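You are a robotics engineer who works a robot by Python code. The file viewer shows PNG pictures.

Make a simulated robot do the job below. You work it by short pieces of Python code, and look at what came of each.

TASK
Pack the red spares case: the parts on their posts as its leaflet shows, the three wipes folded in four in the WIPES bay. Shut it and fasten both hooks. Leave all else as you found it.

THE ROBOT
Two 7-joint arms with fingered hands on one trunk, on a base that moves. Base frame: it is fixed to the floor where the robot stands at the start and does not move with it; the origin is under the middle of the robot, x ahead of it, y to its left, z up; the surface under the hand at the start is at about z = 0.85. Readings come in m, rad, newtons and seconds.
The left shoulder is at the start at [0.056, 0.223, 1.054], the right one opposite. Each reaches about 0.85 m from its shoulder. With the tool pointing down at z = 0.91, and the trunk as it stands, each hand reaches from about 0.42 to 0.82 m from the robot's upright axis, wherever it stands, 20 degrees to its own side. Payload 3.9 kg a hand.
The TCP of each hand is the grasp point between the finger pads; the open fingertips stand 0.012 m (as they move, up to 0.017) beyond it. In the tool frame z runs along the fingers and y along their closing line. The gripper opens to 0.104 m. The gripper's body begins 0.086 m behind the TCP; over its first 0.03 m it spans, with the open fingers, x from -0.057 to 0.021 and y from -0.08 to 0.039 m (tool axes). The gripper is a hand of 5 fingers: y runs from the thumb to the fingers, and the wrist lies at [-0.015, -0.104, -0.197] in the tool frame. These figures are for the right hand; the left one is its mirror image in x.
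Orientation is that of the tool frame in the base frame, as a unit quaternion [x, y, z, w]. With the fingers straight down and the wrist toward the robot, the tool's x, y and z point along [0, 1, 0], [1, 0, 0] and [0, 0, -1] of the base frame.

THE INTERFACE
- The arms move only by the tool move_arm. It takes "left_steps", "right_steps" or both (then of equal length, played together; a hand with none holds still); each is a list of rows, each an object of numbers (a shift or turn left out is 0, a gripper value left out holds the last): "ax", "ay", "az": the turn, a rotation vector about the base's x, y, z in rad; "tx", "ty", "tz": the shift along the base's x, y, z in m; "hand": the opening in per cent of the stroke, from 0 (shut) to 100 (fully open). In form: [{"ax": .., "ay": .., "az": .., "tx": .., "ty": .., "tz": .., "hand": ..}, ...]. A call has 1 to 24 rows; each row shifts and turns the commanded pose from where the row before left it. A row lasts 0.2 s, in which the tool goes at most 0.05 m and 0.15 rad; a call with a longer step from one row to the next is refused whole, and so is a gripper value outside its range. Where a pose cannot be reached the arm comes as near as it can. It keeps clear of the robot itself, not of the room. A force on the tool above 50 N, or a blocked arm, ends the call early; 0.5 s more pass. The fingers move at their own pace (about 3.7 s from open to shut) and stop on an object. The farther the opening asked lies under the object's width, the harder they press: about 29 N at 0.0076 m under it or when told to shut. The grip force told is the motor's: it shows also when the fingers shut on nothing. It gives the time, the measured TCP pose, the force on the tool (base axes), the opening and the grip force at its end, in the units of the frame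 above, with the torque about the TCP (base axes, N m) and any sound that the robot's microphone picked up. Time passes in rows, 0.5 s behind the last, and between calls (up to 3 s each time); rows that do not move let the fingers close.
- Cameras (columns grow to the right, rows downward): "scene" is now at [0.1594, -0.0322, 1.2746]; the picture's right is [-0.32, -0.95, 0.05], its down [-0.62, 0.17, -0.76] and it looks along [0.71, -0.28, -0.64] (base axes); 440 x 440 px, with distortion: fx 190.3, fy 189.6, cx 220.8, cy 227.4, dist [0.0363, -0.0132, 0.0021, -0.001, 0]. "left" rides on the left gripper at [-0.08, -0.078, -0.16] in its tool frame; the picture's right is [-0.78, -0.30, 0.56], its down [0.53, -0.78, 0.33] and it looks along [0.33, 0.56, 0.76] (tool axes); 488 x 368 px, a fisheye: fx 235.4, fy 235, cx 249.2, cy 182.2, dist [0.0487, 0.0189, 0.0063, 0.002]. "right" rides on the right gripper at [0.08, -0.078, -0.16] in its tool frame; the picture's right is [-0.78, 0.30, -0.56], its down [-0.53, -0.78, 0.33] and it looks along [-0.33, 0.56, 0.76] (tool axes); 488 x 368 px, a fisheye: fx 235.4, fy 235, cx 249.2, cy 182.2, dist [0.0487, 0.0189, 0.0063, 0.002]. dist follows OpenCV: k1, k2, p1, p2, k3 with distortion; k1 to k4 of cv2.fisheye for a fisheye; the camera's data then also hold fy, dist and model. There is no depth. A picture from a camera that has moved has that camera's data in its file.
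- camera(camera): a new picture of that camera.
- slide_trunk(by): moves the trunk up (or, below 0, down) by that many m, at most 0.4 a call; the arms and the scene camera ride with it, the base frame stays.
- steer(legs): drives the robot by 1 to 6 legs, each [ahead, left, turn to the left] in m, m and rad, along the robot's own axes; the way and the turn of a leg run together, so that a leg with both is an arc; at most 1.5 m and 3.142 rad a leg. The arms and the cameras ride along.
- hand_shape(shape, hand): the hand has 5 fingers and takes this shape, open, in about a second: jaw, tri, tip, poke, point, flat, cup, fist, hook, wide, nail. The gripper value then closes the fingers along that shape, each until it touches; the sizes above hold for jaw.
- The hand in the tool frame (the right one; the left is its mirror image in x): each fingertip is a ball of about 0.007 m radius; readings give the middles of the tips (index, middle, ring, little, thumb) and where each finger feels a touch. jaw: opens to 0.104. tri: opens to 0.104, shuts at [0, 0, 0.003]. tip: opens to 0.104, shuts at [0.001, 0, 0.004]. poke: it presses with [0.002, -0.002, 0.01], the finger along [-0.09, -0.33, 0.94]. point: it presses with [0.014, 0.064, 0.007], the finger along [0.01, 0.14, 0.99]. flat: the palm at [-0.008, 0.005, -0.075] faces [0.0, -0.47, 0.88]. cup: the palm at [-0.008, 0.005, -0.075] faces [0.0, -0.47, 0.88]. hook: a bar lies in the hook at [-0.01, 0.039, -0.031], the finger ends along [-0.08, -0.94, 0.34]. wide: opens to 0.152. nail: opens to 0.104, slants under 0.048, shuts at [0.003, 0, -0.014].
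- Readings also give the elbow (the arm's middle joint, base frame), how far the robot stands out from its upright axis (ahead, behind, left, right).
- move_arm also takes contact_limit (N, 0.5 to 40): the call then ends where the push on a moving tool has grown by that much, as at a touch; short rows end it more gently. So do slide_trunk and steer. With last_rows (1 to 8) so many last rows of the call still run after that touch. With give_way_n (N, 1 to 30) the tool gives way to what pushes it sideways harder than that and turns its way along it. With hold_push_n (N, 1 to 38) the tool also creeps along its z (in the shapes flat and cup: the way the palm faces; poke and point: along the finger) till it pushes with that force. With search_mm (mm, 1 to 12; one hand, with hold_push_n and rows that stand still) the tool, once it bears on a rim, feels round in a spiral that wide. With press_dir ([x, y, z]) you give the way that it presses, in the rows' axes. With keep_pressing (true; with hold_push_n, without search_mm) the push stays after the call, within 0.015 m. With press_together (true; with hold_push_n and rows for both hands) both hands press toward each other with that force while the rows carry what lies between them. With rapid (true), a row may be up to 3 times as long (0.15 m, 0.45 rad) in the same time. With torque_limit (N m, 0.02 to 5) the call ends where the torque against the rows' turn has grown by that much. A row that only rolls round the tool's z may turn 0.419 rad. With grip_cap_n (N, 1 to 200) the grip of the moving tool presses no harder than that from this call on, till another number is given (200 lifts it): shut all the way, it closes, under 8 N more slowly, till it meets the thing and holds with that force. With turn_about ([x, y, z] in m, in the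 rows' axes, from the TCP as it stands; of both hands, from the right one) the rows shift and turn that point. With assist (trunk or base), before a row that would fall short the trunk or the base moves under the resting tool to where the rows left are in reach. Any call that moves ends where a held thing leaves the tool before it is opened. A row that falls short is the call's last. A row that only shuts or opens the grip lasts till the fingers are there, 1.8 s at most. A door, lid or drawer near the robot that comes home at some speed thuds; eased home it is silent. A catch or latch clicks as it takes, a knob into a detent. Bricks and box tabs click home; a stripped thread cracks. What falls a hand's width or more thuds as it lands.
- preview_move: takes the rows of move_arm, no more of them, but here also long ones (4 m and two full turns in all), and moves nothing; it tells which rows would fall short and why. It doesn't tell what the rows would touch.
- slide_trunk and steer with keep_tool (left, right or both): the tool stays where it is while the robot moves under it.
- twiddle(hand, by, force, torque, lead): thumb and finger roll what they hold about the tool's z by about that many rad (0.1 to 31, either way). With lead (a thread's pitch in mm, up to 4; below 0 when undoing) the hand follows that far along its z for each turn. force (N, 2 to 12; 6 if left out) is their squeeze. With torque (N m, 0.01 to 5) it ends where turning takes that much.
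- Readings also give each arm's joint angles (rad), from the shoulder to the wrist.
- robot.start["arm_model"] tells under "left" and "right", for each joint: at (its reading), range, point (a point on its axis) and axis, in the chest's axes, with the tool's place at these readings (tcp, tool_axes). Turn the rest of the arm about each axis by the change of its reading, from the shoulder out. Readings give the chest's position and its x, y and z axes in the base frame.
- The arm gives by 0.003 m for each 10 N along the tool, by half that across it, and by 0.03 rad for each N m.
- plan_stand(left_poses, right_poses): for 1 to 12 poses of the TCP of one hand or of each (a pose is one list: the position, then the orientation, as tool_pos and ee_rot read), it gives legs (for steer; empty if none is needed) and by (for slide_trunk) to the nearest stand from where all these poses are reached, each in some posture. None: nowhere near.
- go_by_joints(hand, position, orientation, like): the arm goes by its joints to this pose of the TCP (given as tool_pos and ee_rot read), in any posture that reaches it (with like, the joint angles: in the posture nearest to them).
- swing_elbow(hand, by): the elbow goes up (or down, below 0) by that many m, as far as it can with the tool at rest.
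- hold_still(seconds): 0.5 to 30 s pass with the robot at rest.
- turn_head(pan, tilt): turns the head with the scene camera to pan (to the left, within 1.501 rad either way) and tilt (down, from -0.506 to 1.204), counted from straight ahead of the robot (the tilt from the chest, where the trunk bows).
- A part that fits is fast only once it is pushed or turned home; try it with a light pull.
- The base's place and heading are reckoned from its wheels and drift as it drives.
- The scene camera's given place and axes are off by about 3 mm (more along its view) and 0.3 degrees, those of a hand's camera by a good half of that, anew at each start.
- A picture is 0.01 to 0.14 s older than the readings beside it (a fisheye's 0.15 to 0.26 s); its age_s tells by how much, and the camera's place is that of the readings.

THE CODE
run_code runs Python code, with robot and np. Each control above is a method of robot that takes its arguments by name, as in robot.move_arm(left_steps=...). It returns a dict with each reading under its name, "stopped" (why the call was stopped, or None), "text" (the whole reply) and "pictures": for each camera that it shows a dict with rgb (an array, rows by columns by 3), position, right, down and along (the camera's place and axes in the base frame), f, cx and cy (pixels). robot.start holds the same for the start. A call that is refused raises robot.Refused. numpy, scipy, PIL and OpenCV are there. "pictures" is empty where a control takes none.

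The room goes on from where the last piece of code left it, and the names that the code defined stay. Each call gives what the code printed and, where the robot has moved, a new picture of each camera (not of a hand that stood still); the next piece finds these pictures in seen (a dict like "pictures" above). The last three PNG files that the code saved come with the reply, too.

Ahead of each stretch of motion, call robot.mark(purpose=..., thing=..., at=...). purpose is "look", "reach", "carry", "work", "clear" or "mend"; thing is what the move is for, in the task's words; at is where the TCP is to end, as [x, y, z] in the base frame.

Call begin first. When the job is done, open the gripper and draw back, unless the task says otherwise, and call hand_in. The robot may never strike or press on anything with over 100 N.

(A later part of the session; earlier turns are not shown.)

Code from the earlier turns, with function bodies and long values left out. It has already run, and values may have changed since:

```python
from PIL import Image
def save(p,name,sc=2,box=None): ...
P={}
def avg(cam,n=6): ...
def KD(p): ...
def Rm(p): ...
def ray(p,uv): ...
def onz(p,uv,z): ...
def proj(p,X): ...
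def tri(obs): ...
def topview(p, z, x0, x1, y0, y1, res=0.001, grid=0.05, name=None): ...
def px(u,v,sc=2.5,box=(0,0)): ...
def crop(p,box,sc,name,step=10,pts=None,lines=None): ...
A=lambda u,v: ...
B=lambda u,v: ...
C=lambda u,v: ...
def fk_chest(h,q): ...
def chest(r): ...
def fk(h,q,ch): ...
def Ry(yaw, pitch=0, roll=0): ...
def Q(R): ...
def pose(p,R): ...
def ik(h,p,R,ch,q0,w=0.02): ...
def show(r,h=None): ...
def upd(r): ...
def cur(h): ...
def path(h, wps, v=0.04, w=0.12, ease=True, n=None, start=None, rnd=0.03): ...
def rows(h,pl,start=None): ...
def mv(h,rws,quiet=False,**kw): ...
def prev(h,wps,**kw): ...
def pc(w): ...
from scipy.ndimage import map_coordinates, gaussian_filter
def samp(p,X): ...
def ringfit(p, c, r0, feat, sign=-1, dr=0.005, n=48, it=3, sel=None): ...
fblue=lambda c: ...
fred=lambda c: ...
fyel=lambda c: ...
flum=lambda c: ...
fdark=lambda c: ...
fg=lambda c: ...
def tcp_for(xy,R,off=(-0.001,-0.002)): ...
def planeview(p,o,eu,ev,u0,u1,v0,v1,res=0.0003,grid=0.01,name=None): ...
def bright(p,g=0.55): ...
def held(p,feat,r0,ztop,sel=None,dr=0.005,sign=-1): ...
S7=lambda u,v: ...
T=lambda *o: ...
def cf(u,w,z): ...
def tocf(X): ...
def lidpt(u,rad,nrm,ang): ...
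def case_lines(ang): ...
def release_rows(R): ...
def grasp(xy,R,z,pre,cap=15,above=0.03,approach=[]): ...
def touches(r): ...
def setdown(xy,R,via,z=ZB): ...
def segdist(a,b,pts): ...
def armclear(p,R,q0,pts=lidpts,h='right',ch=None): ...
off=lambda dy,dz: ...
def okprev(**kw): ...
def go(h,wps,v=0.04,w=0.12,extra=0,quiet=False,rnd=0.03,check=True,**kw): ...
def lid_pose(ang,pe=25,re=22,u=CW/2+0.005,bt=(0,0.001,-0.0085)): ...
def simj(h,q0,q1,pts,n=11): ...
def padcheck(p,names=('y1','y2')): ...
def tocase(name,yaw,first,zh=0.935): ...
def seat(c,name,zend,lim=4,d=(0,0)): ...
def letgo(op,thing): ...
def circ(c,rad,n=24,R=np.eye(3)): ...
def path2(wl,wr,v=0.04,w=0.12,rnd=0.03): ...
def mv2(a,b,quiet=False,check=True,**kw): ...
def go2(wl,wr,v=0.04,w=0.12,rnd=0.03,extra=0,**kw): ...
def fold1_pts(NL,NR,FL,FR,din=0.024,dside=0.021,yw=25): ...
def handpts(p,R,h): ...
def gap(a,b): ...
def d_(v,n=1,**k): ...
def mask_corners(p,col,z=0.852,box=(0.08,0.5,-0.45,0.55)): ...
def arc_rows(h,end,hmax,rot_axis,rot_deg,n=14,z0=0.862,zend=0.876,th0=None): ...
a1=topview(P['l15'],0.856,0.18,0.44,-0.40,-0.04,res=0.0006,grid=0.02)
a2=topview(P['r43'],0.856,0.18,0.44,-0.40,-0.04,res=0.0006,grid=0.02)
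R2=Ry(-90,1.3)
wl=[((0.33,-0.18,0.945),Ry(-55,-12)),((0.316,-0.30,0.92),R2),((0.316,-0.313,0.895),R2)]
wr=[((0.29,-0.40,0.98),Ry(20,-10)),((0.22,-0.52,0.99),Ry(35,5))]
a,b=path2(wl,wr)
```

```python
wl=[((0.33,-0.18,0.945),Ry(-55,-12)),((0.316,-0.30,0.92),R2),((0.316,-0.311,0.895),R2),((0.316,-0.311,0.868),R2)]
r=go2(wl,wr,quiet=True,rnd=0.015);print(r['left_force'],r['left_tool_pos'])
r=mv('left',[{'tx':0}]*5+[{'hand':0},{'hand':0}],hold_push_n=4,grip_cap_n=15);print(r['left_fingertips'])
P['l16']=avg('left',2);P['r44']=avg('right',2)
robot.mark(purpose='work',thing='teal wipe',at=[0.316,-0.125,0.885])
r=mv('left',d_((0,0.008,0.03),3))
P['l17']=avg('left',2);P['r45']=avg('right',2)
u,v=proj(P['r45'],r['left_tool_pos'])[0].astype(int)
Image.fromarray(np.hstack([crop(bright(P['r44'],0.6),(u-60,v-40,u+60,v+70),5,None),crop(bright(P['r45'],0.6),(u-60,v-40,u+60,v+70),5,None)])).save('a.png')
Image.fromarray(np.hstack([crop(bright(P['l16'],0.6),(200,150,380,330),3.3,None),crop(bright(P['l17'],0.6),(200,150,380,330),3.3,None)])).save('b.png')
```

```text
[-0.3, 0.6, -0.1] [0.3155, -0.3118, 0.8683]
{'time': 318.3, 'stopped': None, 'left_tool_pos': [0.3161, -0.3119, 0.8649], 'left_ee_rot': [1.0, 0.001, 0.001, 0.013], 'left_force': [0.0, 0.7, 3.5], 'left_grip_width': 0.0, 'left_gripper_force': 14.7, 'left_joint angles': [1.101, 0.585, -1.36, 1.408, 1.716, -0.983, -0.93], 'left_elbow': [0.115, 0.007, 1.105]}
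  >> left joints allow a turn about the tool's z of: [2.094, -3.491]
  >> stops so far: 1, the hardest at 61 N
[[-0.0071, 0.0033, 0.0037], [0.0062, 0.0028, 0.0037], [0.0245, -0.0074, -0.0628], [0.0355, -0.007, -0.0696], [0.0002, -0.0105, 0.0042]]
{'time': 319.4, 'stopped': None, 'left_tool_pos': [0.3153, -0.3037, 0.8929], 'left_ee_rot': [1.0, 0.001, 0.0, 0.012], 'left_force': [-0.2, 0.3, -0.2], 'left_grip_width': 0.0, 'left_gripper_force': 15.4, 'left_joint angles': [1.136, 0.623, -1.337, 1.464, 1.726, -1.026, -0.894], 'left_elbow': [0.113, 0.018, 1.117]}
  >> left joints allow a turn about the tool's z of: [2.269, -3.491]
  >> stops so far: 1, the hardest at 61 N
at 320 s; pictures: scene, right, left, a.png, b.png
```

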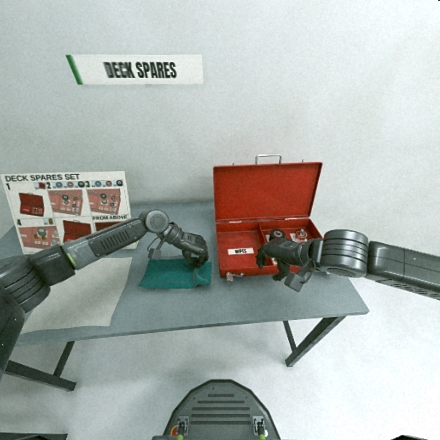

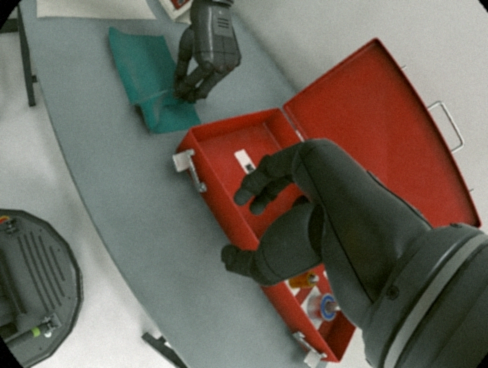

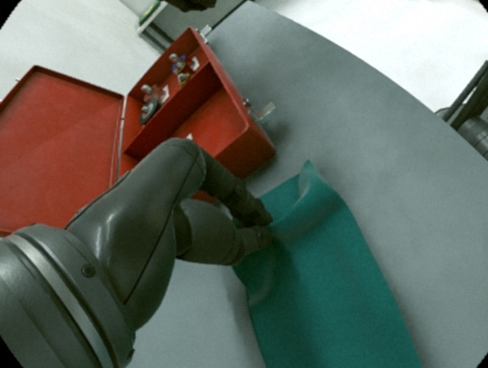

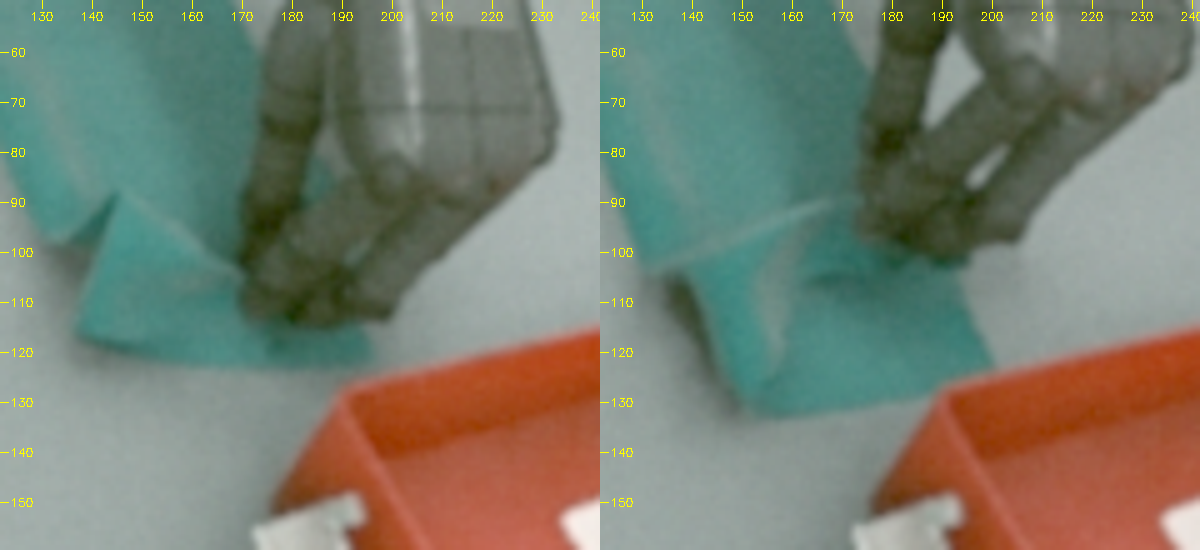

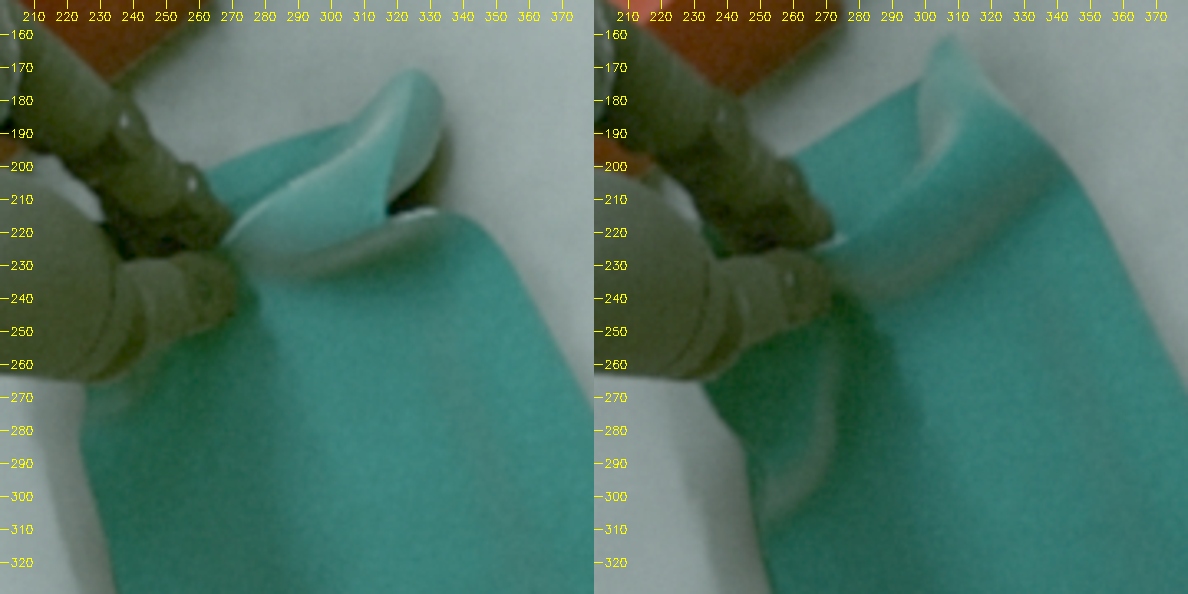

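```python
p=avg('scene',3);P['s21']=p
topview(p,0.855,0.18,0.44,-0.40,-0.04,res=0.0005,grid=0.02,name='b.png');
a=arc_rows('left',(0.312,-0.127),0.088,(1,0,0),-35,zend=0.888,z0=0.864,n=15)
print(robot.preview_move(left_steps=a)['text'])
```

```text
every row is in reach
left fingertips at the last pose, as now bent (base frame): [[0.304, -0.131, 0.886], [0.318, -0.132, 0.887], [0.337, -0.085, 0.938], [0.349, -0.08, 0.941], [0.312, -0.122, 0.879]]
at 320 s; pictures: scene, b.png
```

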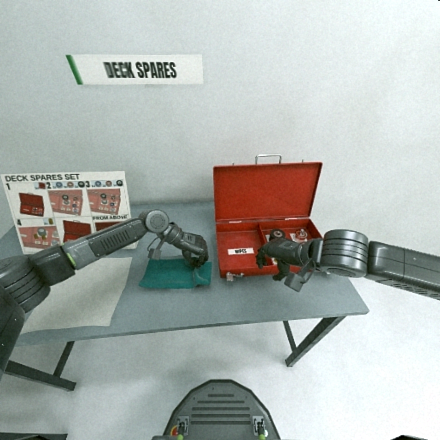

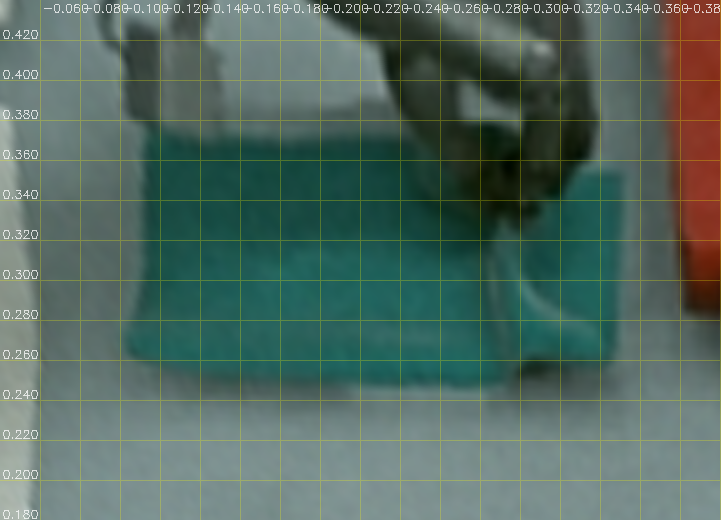

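```python
a=arc_rows('left',(0.319,-0.133),0.092,(1,0,0),-35,zend=0.89,z0=0.864,n=15)
r=mv('left',a[:8])
P['l18']=avg('left',2);P['r46']=avg('right',2);P['s22']=avg('scene',3)
Image.fromarray(np.hstack([crop(bright(P['r46'],0.6),(90,0,230,150),4,None),crop(bright(P['s22'],0.6),(125,215,225,315),6,None)])).save('a.png')
_=crop(bright(P['l18'],0.6),(180,100,420,368),3,'b.png')
```

```text
{'time': 322.4, 'stopped': None, 'left_tool_pos': [0.3175, -0.2042, 0.9548], 'left_ee_rot': [0.984, 0.001, -0.003, 0.179], 'left_force': [-0.1, 0.0, -0.3], 'left_grip_width': 0.0, 'left_gripper_force': 14.9, 'left_joint angles': [0.997, 0.873, -1.063, 1.41, 2.166, -1.166, -1.316], 'left_elbow': [0.055, 0.084, 1.117]}
  >> left joints allow a turn about the tool's z of: [2.094, -0.873]
  >> stops so far: 1, the hardest at 61 N
at 323 s; pictures: scene, left, a.png, b.png
```

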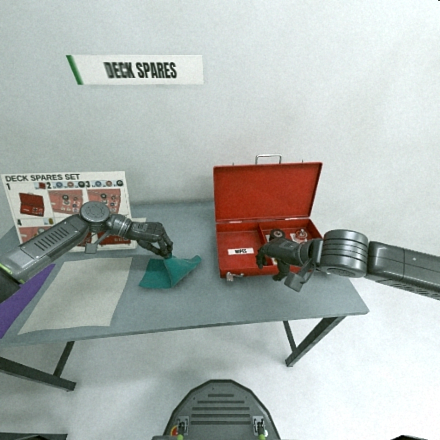

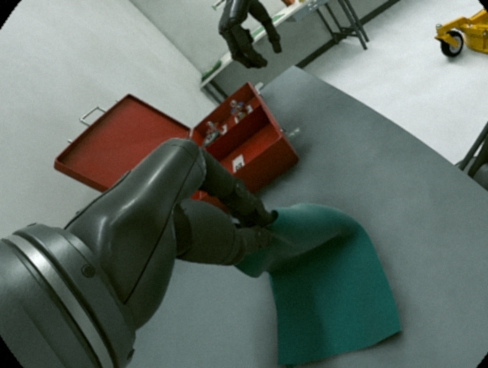

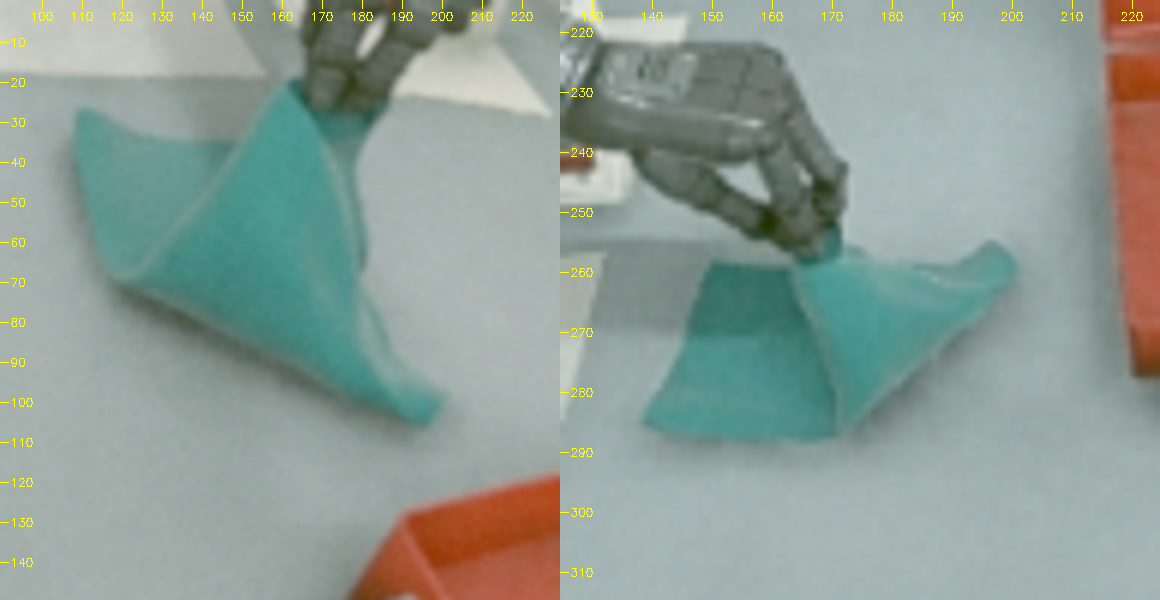

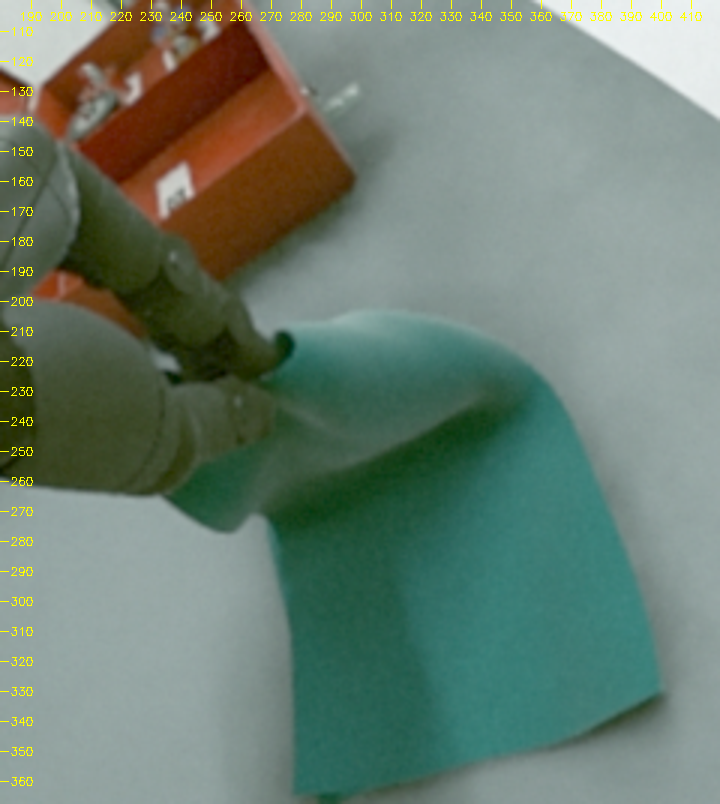

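```python
r=mv('left',a[8:]+[{'tx':0}]*2)
P['l19']=avg('left',2);P['r47']=avg('right',2);P['s23']=avg('scene',3)
Image.fromarray(np.hstack([crop(bright(P['r47'],0.6),(90,0,230,150),4,None),crop(bright(P['s23'],0.6),(115,215,215,315),6,None)])).save('a.png')
_=crop(bright(P['l19'],0.6),(180,100,420,368),3,'b.png')
```

```text
{'time': 325.4, 'stopped': None, 'left_tool_pos': [0.3194, -0.1327, 0.8896], 'left_ee_rot': [0.951, 0.002, -0.002, 0.31], 'left_force': [-0.1, 0.0, -0.3], 'left_grip_width': 0.0, 'left_gripper_force': 15.2, 'left_joint angles': [0.815, 0.801, -0.935, 0.949, 2.436, -1.435, -1.799], 'left_elbow': [0.043, 0.068, 1.075]}
  >> left joints allow a turn about the tool's z of: [1.396, -1.222]
  >> stops so far: 1, the hardest at 61 N
at 325 s; pictures: scene, left, a.png, b.png
```

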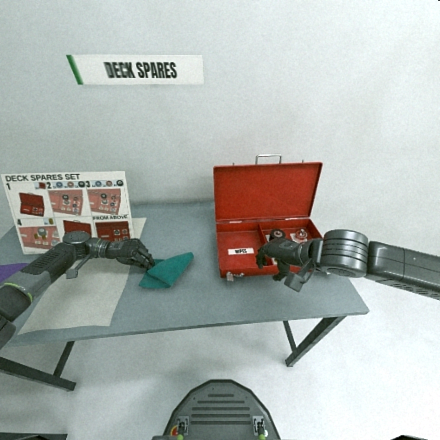

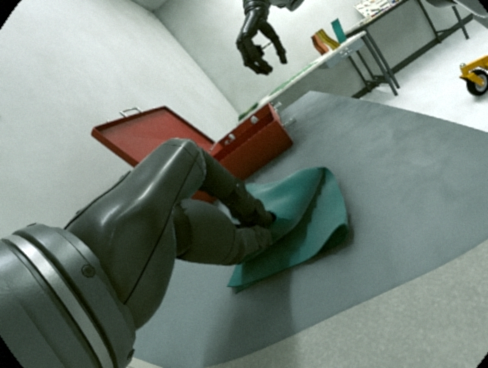

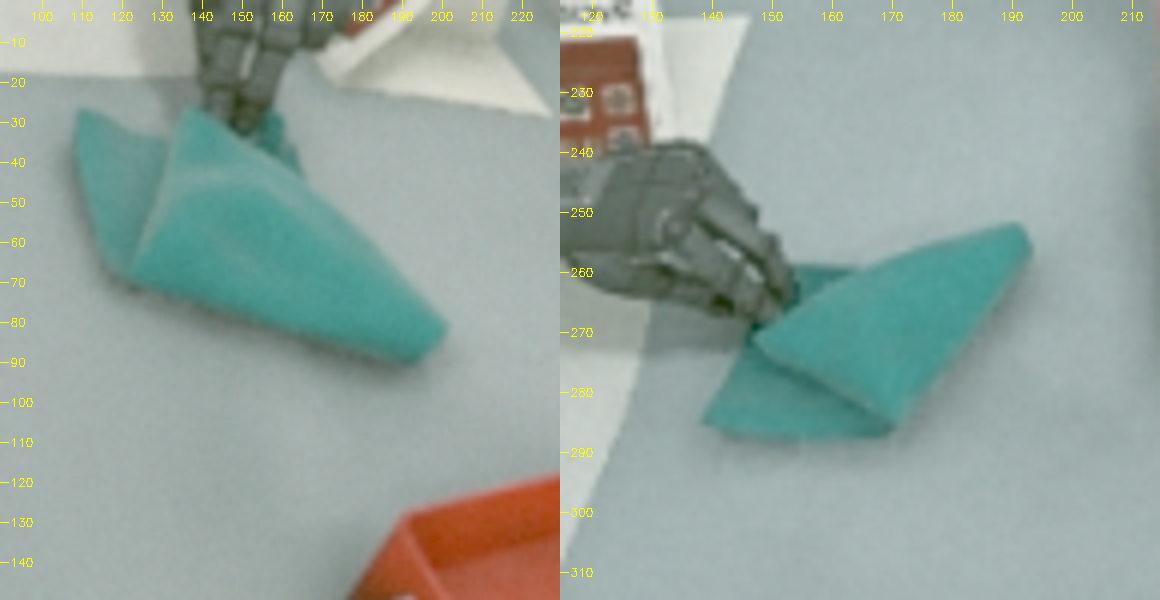

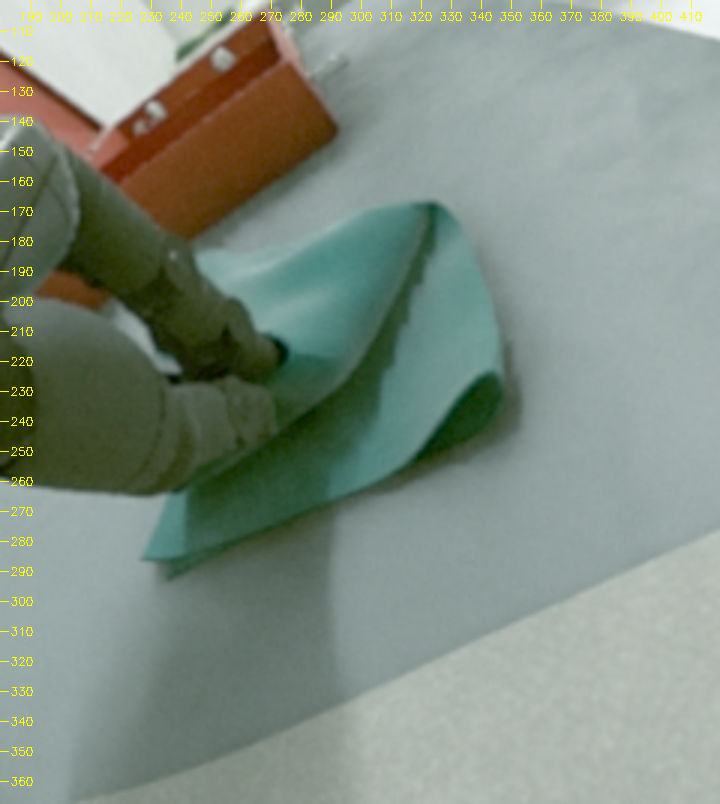

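```python
S,Rr_,L_=P['s23'],P['r47'],P['l19']
print('b');T((S,np.array([147.3,271])),(Rr_,np.array([137,26])))
print('tip1');T((S,np.array([190.5,251.5])),(Rr_,np.array([200.5,80])))
print('tip2');T((S,np.array([193,256.5])),(Rr_,np.array([194,90])))
print('a');T((S,np.array([169.5,286])),(Rr_,np.array([122,68])))
print('crease left');T((S,np.array([138.3,285])),(Rr_,np.array([109.5,26.5])))
a1=topview(S,0.865,0.2,0.46,-0.36,-0.06,res=0.0005,grid=0.02);a2=topview(Rr_,0.865,0.2,0.46,-0.36,-0.06,res=0.0005,grid=0.02)
Image.fromarray(np.hstack([a1,a2])).save('a.png')
def enh(p,box,sc,lo=2,hi=99.5,ch=1):
    im=crop(p,box,sc,None,step=0).astype(float)[:,:,ch];a,b=np.percentile(im,[lo,hi])
    return np.clip((im-a)/(b-a)*255,0,255).astype(np.uint8)
Rr_=avg('right',8);S=avg('scene',8)
Image.fromarray(np.hstack([enh(Rr_,(100,10,210,100),6),enh(S,(130,240,200,294),10)])).save('b.png')
```

```text
b
[ 0.2951 -0.1341  0.8893] [[-0.   0.1]
 [ 0.2 -0. ]]
tip1
[ 0.378  -0.2714  0.8827] [[-0.2  0.8]
 [ 1.8 -0.4]]
tip2
[ 0.3675 -0.2802  0.8657] [[-0.2  0.8]
 [ 1.6 -0.4]]
a
[ 0.2536 -0.2104  0.8569] [[-0.   0.4]
 [ 0.7 -0.3]]
crease left
[ 0.2542 -0.1101  0.8691] [[-0.   0.3]
 [ 0.5 -0.2]]
at 325 s; pictures: a.png, b.png
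```

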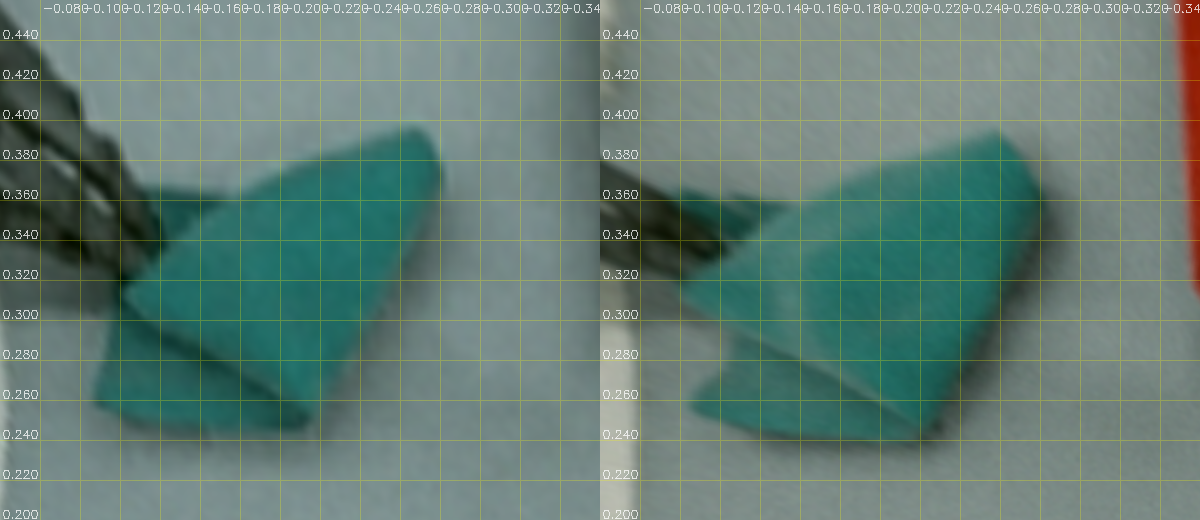

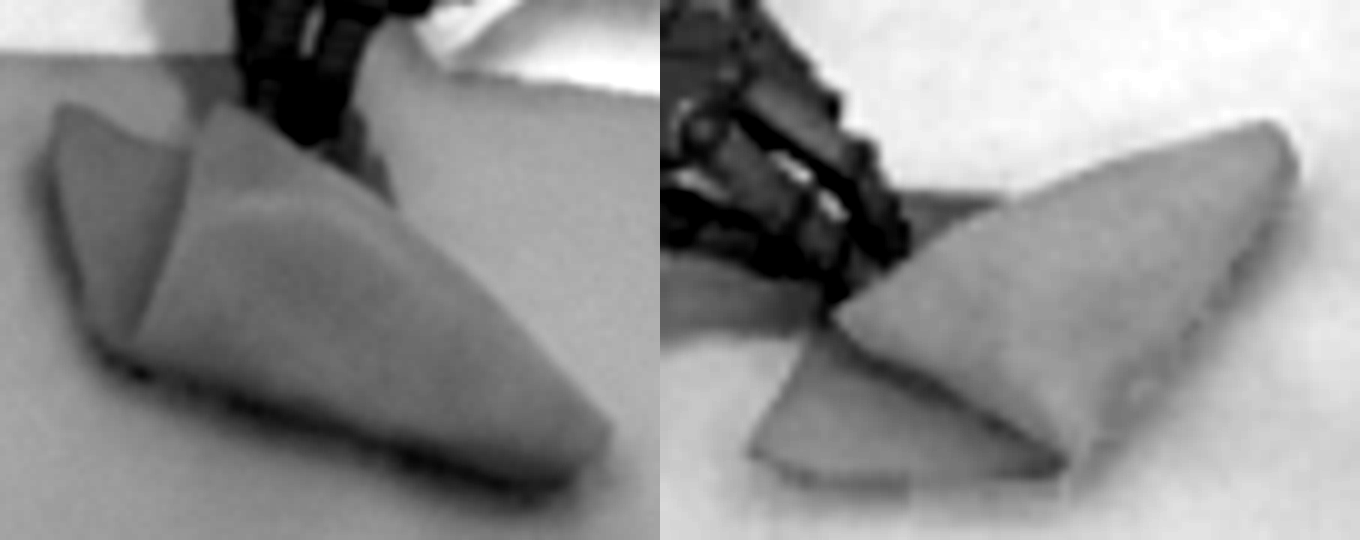

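```python
robot.mark(purpose='mend',thing='teal wipe',at=[0.36,-0.24,0.868])
r=mv('left',[{'hand':pc(0.034)}]+d_((0,0.01,0.006))+d_((0,0.012,0.015))+d_((0,0.005,0.025)),quiet=True)
r=go('left',[((0.345,-0.15,0.965),Ry(-90,15)),((0.37,-0.21,0.955),Ry(-90,1.3))])
L_=avg('left',5);Rr_=avg('right',5);S=avg('scene',5);P['l20']=L_;P['r48']=Rr_;P['s24']=S
a1=topview(bright(L_,0.7),0.865,0.2,0.46,-0.36,-0.06,res=0.0005,grid=0.02);a2=topview(Rr_,0.865,0.2,0.46,-0.36,-0.06,res=0.0005,grid=0.02)
Image.fromarray(np.hstack([a1,a2])).save('a.png')
Image.fromarray(np.hstack([enh(Rr_,(100,10,210,100),6),enh(S,(130,240,200,294),10)])).save('b.png')
```

```text
{'time': 329.4, 'stopped': None, 'left_tool_pos': [0.3702, -0.2108, 0.955], 'left_ee_rot': [1.0, -0.002, 0.002, 0.014], 'left_force': [-0.6, 0.3, -0.4], 'left_grip_width': 0.0338, 'left_gripper_force': 0.1, 'left_joint angles': [1.236, 0.688, -1.23, 1.241, 1.881, -1.267, -1.133], 'left_elbow': [0.113, 0.036, 1.149]}
  >> left joints allow a turn about the tool's z of: [1.745, -4.014]
  >> stops so far: 1, the hardest at 61 N
at 329 s; pictures: scene, left, a.png, b.png
```

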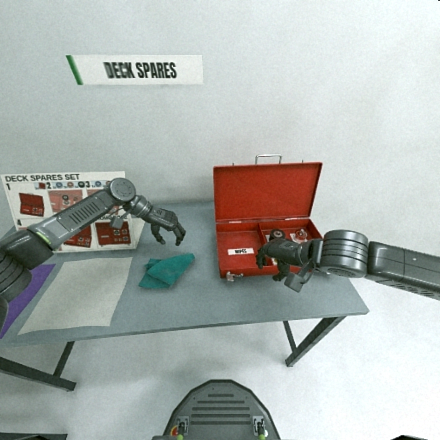

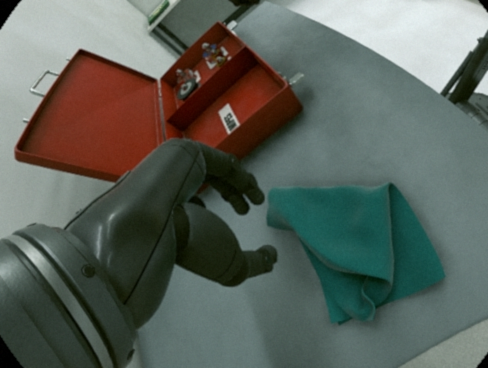

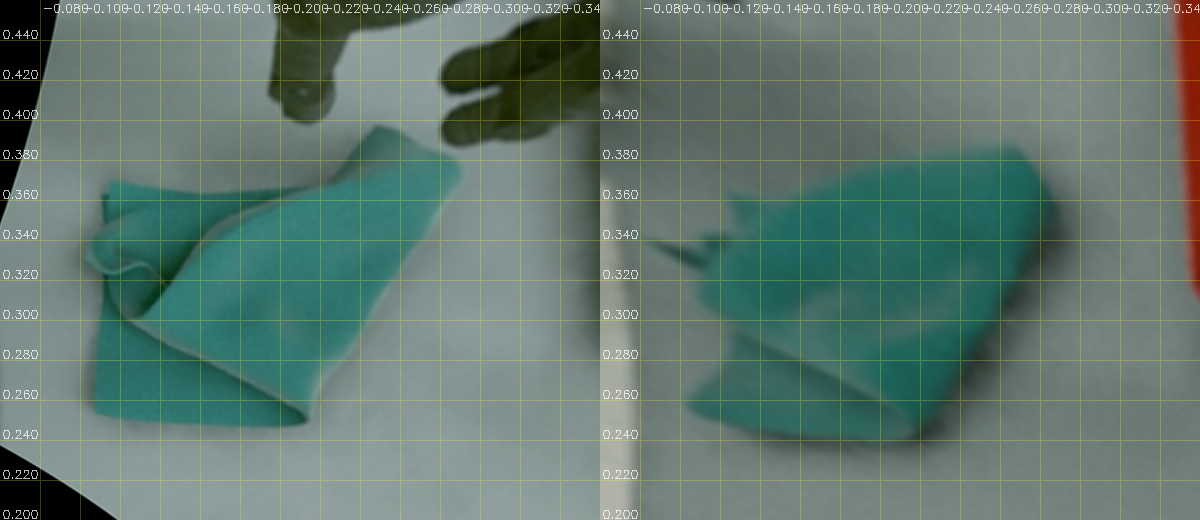

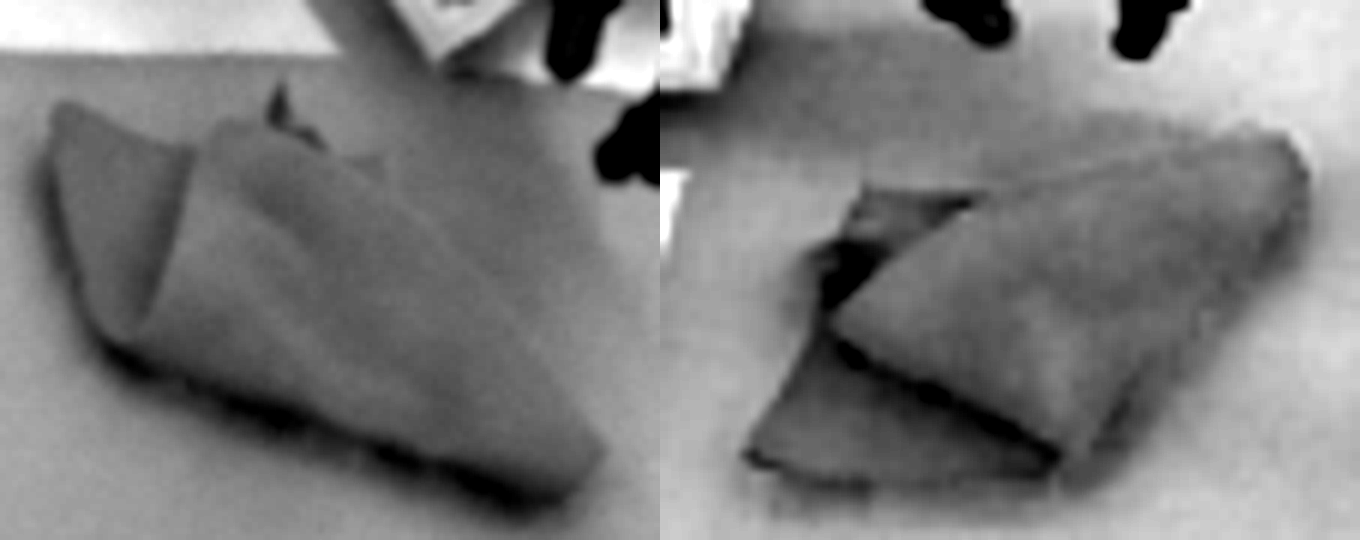

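```python
L_=avg('left',10);P['l20']=L_
a1=crop(bright(L_,0.7),(255,165,455,335),5.5,'a.png')
im=crop(L_,(255,165,455,335),5.5,None,step=0).astype(float)[:,:,1]
hp=im-gaussian_filter(im,25);Image.fromarray(np.clip(128+hp*9,0,255).astype(np.uint8)).save('b.png')
```

```text
at 329 s; pictures: a.png, b.png
```

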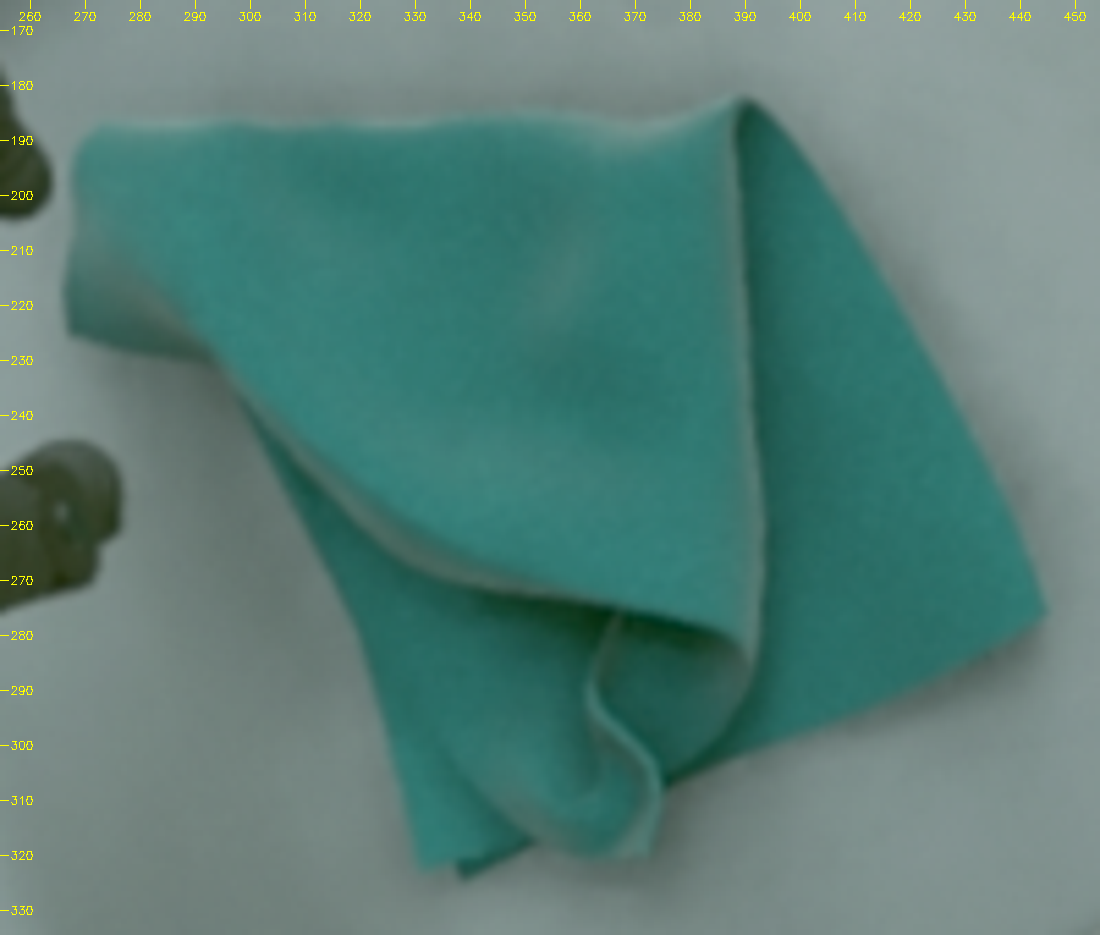

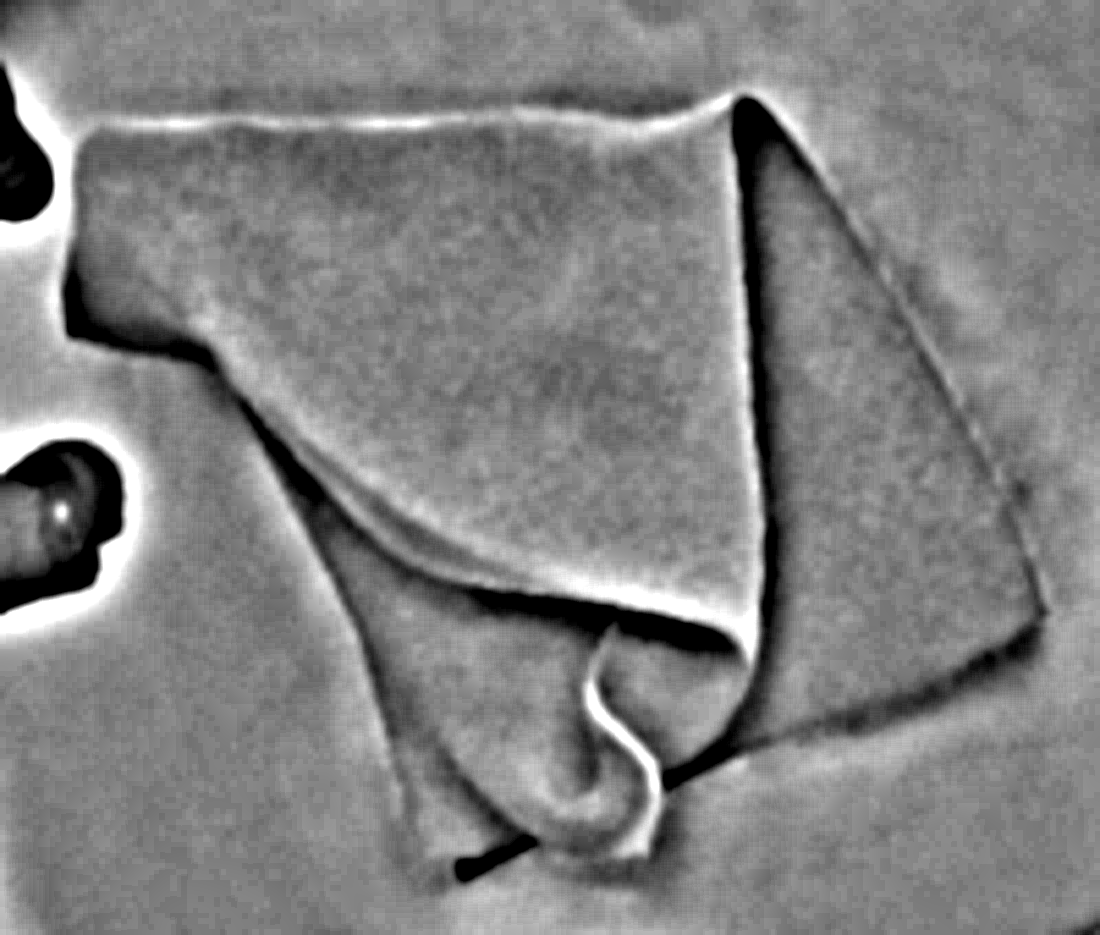

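```python
Rr_=avg('right',10);S=avg('scene',10)
def epi(pa,uv,pb,zs=(0.855,0.87,0.885,0.9)):
    return [onz(pa,uv,z) for z in zs]
pts=epi(L_,(372.5,319),Rr_)+epi(L_,(362,290),Rr_)
print(np.round(pts,3))
a1=crop(bright(Rr_,0.7),(120,10,175,60),10,None,pts=pts[:4]);a2=crop(bright(S,0.7),(135,248,175,281),15,None,pts=pts[:4])
Image.fromarray(np.hstack([a1[:495],a2[:495]])).save('a.png')
a1=crop(bright(Rr_,0.7),(120,10,175,60),10,None);a2=crop(bright(S,0.7),(135,248,175,281),15,None)
Image.fromarray(np.hstack([a1[:495],a2[:495]])).save('b.png')
```

```text
[[ 0.332 -0.102  0.855]
 [ 0.329 -0.103  0.87 ]
 [ 0.327 -0.105  0.885]
 [ 0.324 -0.107  0.9  ]
 [ 0.329 -0.133  0.855]
 [ 0.327 -0.133  0.87 ]
 [ 0.325 -0.132  0.885]
 [ 0.322 -0.132  0.9  ]]
at 329 s; pictures: a.png, b.png
```

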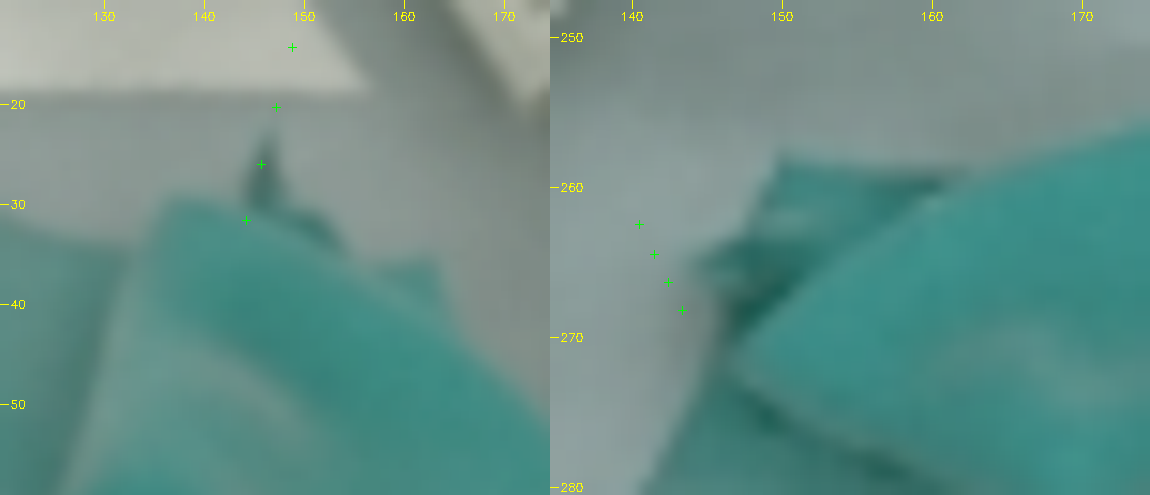

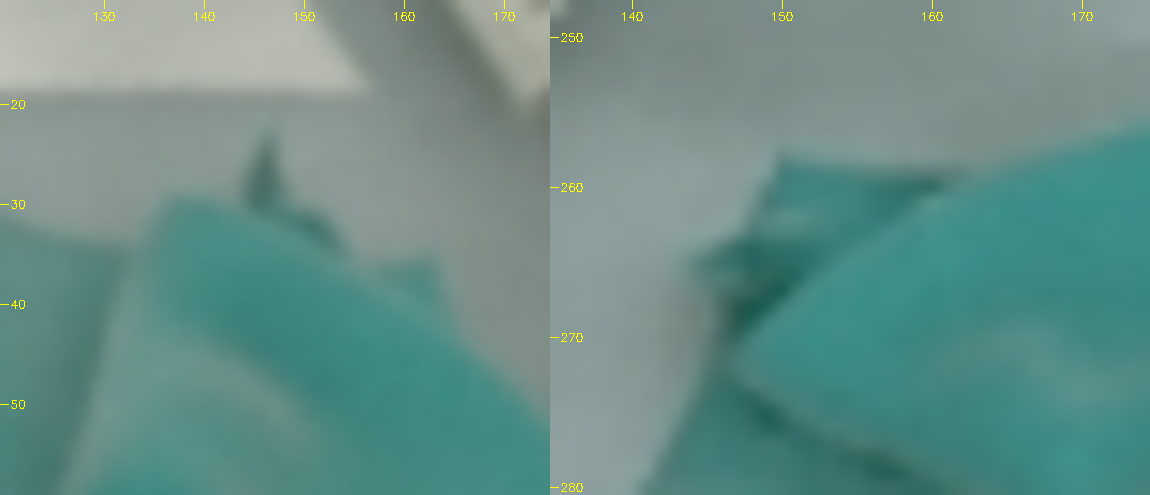

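```python
R3=Ry(-65,1.3)
r=go('left',[((0.345,-0.14,0.925),R3,pc(0.026)),((0.334,-0.112,0.90),R3),((0.334,-0.112,0.8705),None)],v=0.03,rnd=0.012,quiet=True)
p1=avg('left',2)
r=mv('left',[{'hand':0},{'hand':0}],grip_cap_n=15);print(r['left_fingertips'])
r=mv('left',d_((0,-0.012,0.04),3))
p2=avg('left',2)
Image.fromarray(np.hstack([crop(bright(p1,0.6),(200,130,400,330),3,None),crop(bright(p2,0.6),(200,130,400,330),3,None)])).save('b.png')
_=crop(bright(avg('scene',3),0.7),(115,215,215,315),7,'a.png')
```

```text
{'time': 333.9, 'stopped': None, 'left_tool_pos': [0.3334, -0.111, 0.87], 'left_ee_rot': [0.976, 0.217, 0.002, 0.011], 'left_force': [-0.4, 0.1, -0.2], 'left_grip_width': 0.0, 'left_gripper_force': 15.3, 'left_joint angles': [1.002, 1.0, -1.25, 1.463, 1.805, -0.881, -0.899], 'left_elbow': [0.028, 0.11, 1.132]}
  >> left joints allow a turn about the tool's z of: [2.269, -3.491]
  >> stops so far: 1, the hardest at 61 N
[[-0.0078, 0.0014, 0.0046], [0.0083, -0.0041, 0.0021], [0.0242, -0.006, -0.0626], [0.0361, -0.0072, -0.0689], [-0.0014, -0.0056, 0.0033]]
{'time': 334.9, 'stopped': None, 'left_tool_pos': [0.3334, -0.1232, 0.9105], 'left_ee_rot': [0.976, 0.217, 0.003, 0.011], 'left_force': [-0.2, 0.3, -0.2], 'left_grip_width': 0.0, 'left_gripper_force': 14.7, 'left_joint angles': [1.066, 1.019, -1.232, 1.543, 1.77, -0.937, -0.789], 'left_elbow': [0.03, 0.114, 1.146]}
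  >> left joints allow a turn about the tool's z of: [2.443, -3.316]
  >> stops so far: 1, the hardest at 61 N
at 335 s; pictures: scene, left, b.png, a.png
```

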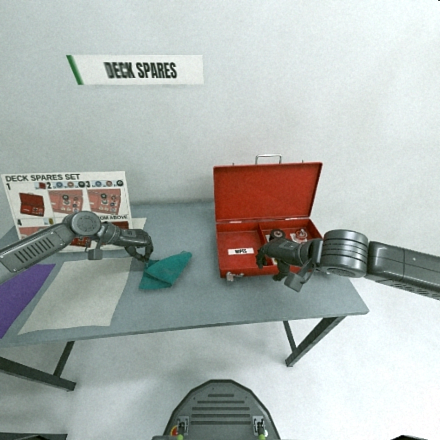

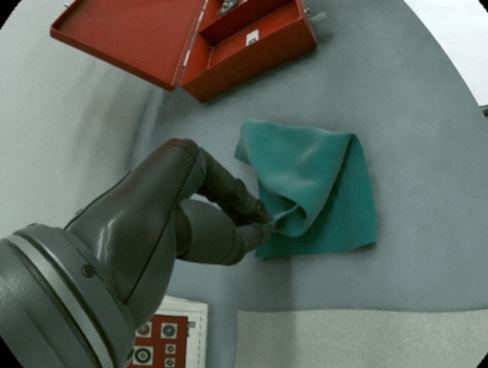

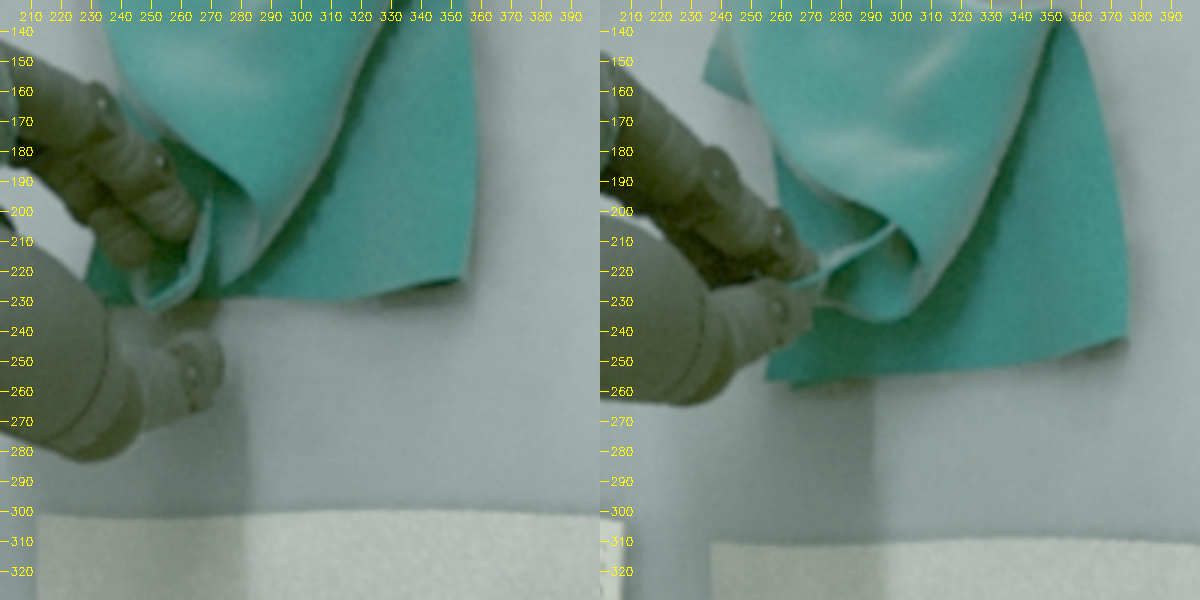

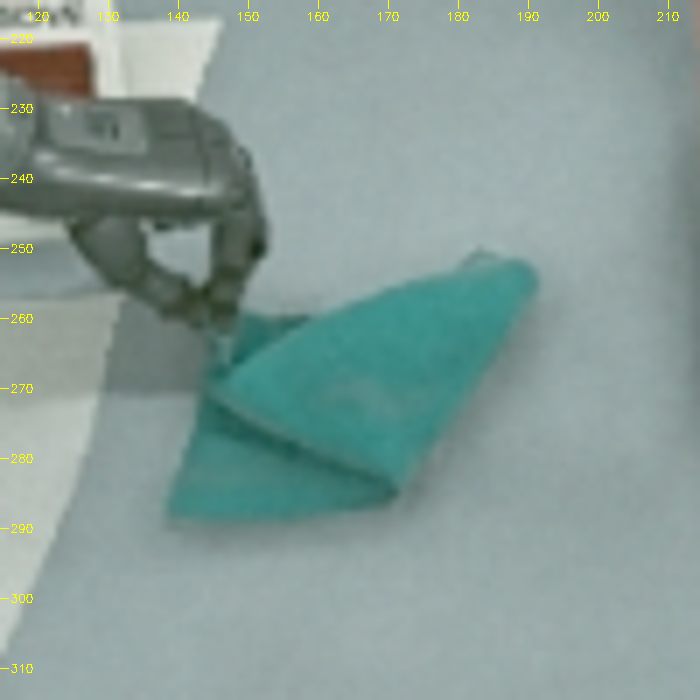

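```python
r=go('left',[((0.345,-0.16,0.965),Ry(-70,1)),((0.358,-0.23,0.99),Ry(-75,1)),((0.36,-0.29,0.975),Ry(-80,1)),((0.358,-0.325,0.94),Ry(-80,1))],v=0.025,extra=2)
L_=avg('left',3);Rr_=avg('right',4);S=avg('scene',4)
Image.fromarray(np.hstack([crop(bright(Rr_,0.6),(90,0,240,150),4,None),crop(bright(S,0.6),(125,205,225,305),6,None)])).save('a.png')
_=crop(bright(L_,0.6),(180,100,440,368),3,'b.png')
```

```text
{'time': 338.5, 'stopped': None, 'left_tool_pos': [0.3585, -0.3256, 0.9394], 'left_ee_rot': [0.996, 0.086, 0.0, 0.009], 'left_force': [-0.4, 0.1, -0.2], 'left_grip_width': 0.0, 'left_gripper_force': 14.8, 'left_joint angles': [1.232, 0.541, -1.316, 1.384, 1.663, -1.037, -0.675], 'left_elbow': [0.135, -0.006, 1.138]}
  >> left joints allow a turn about the tool's z of: [1.396, -3.84]
  >> stops so far: 1, the hardest at 61 N
at 345 s; pictures: scene, left, a.png, b.png
```

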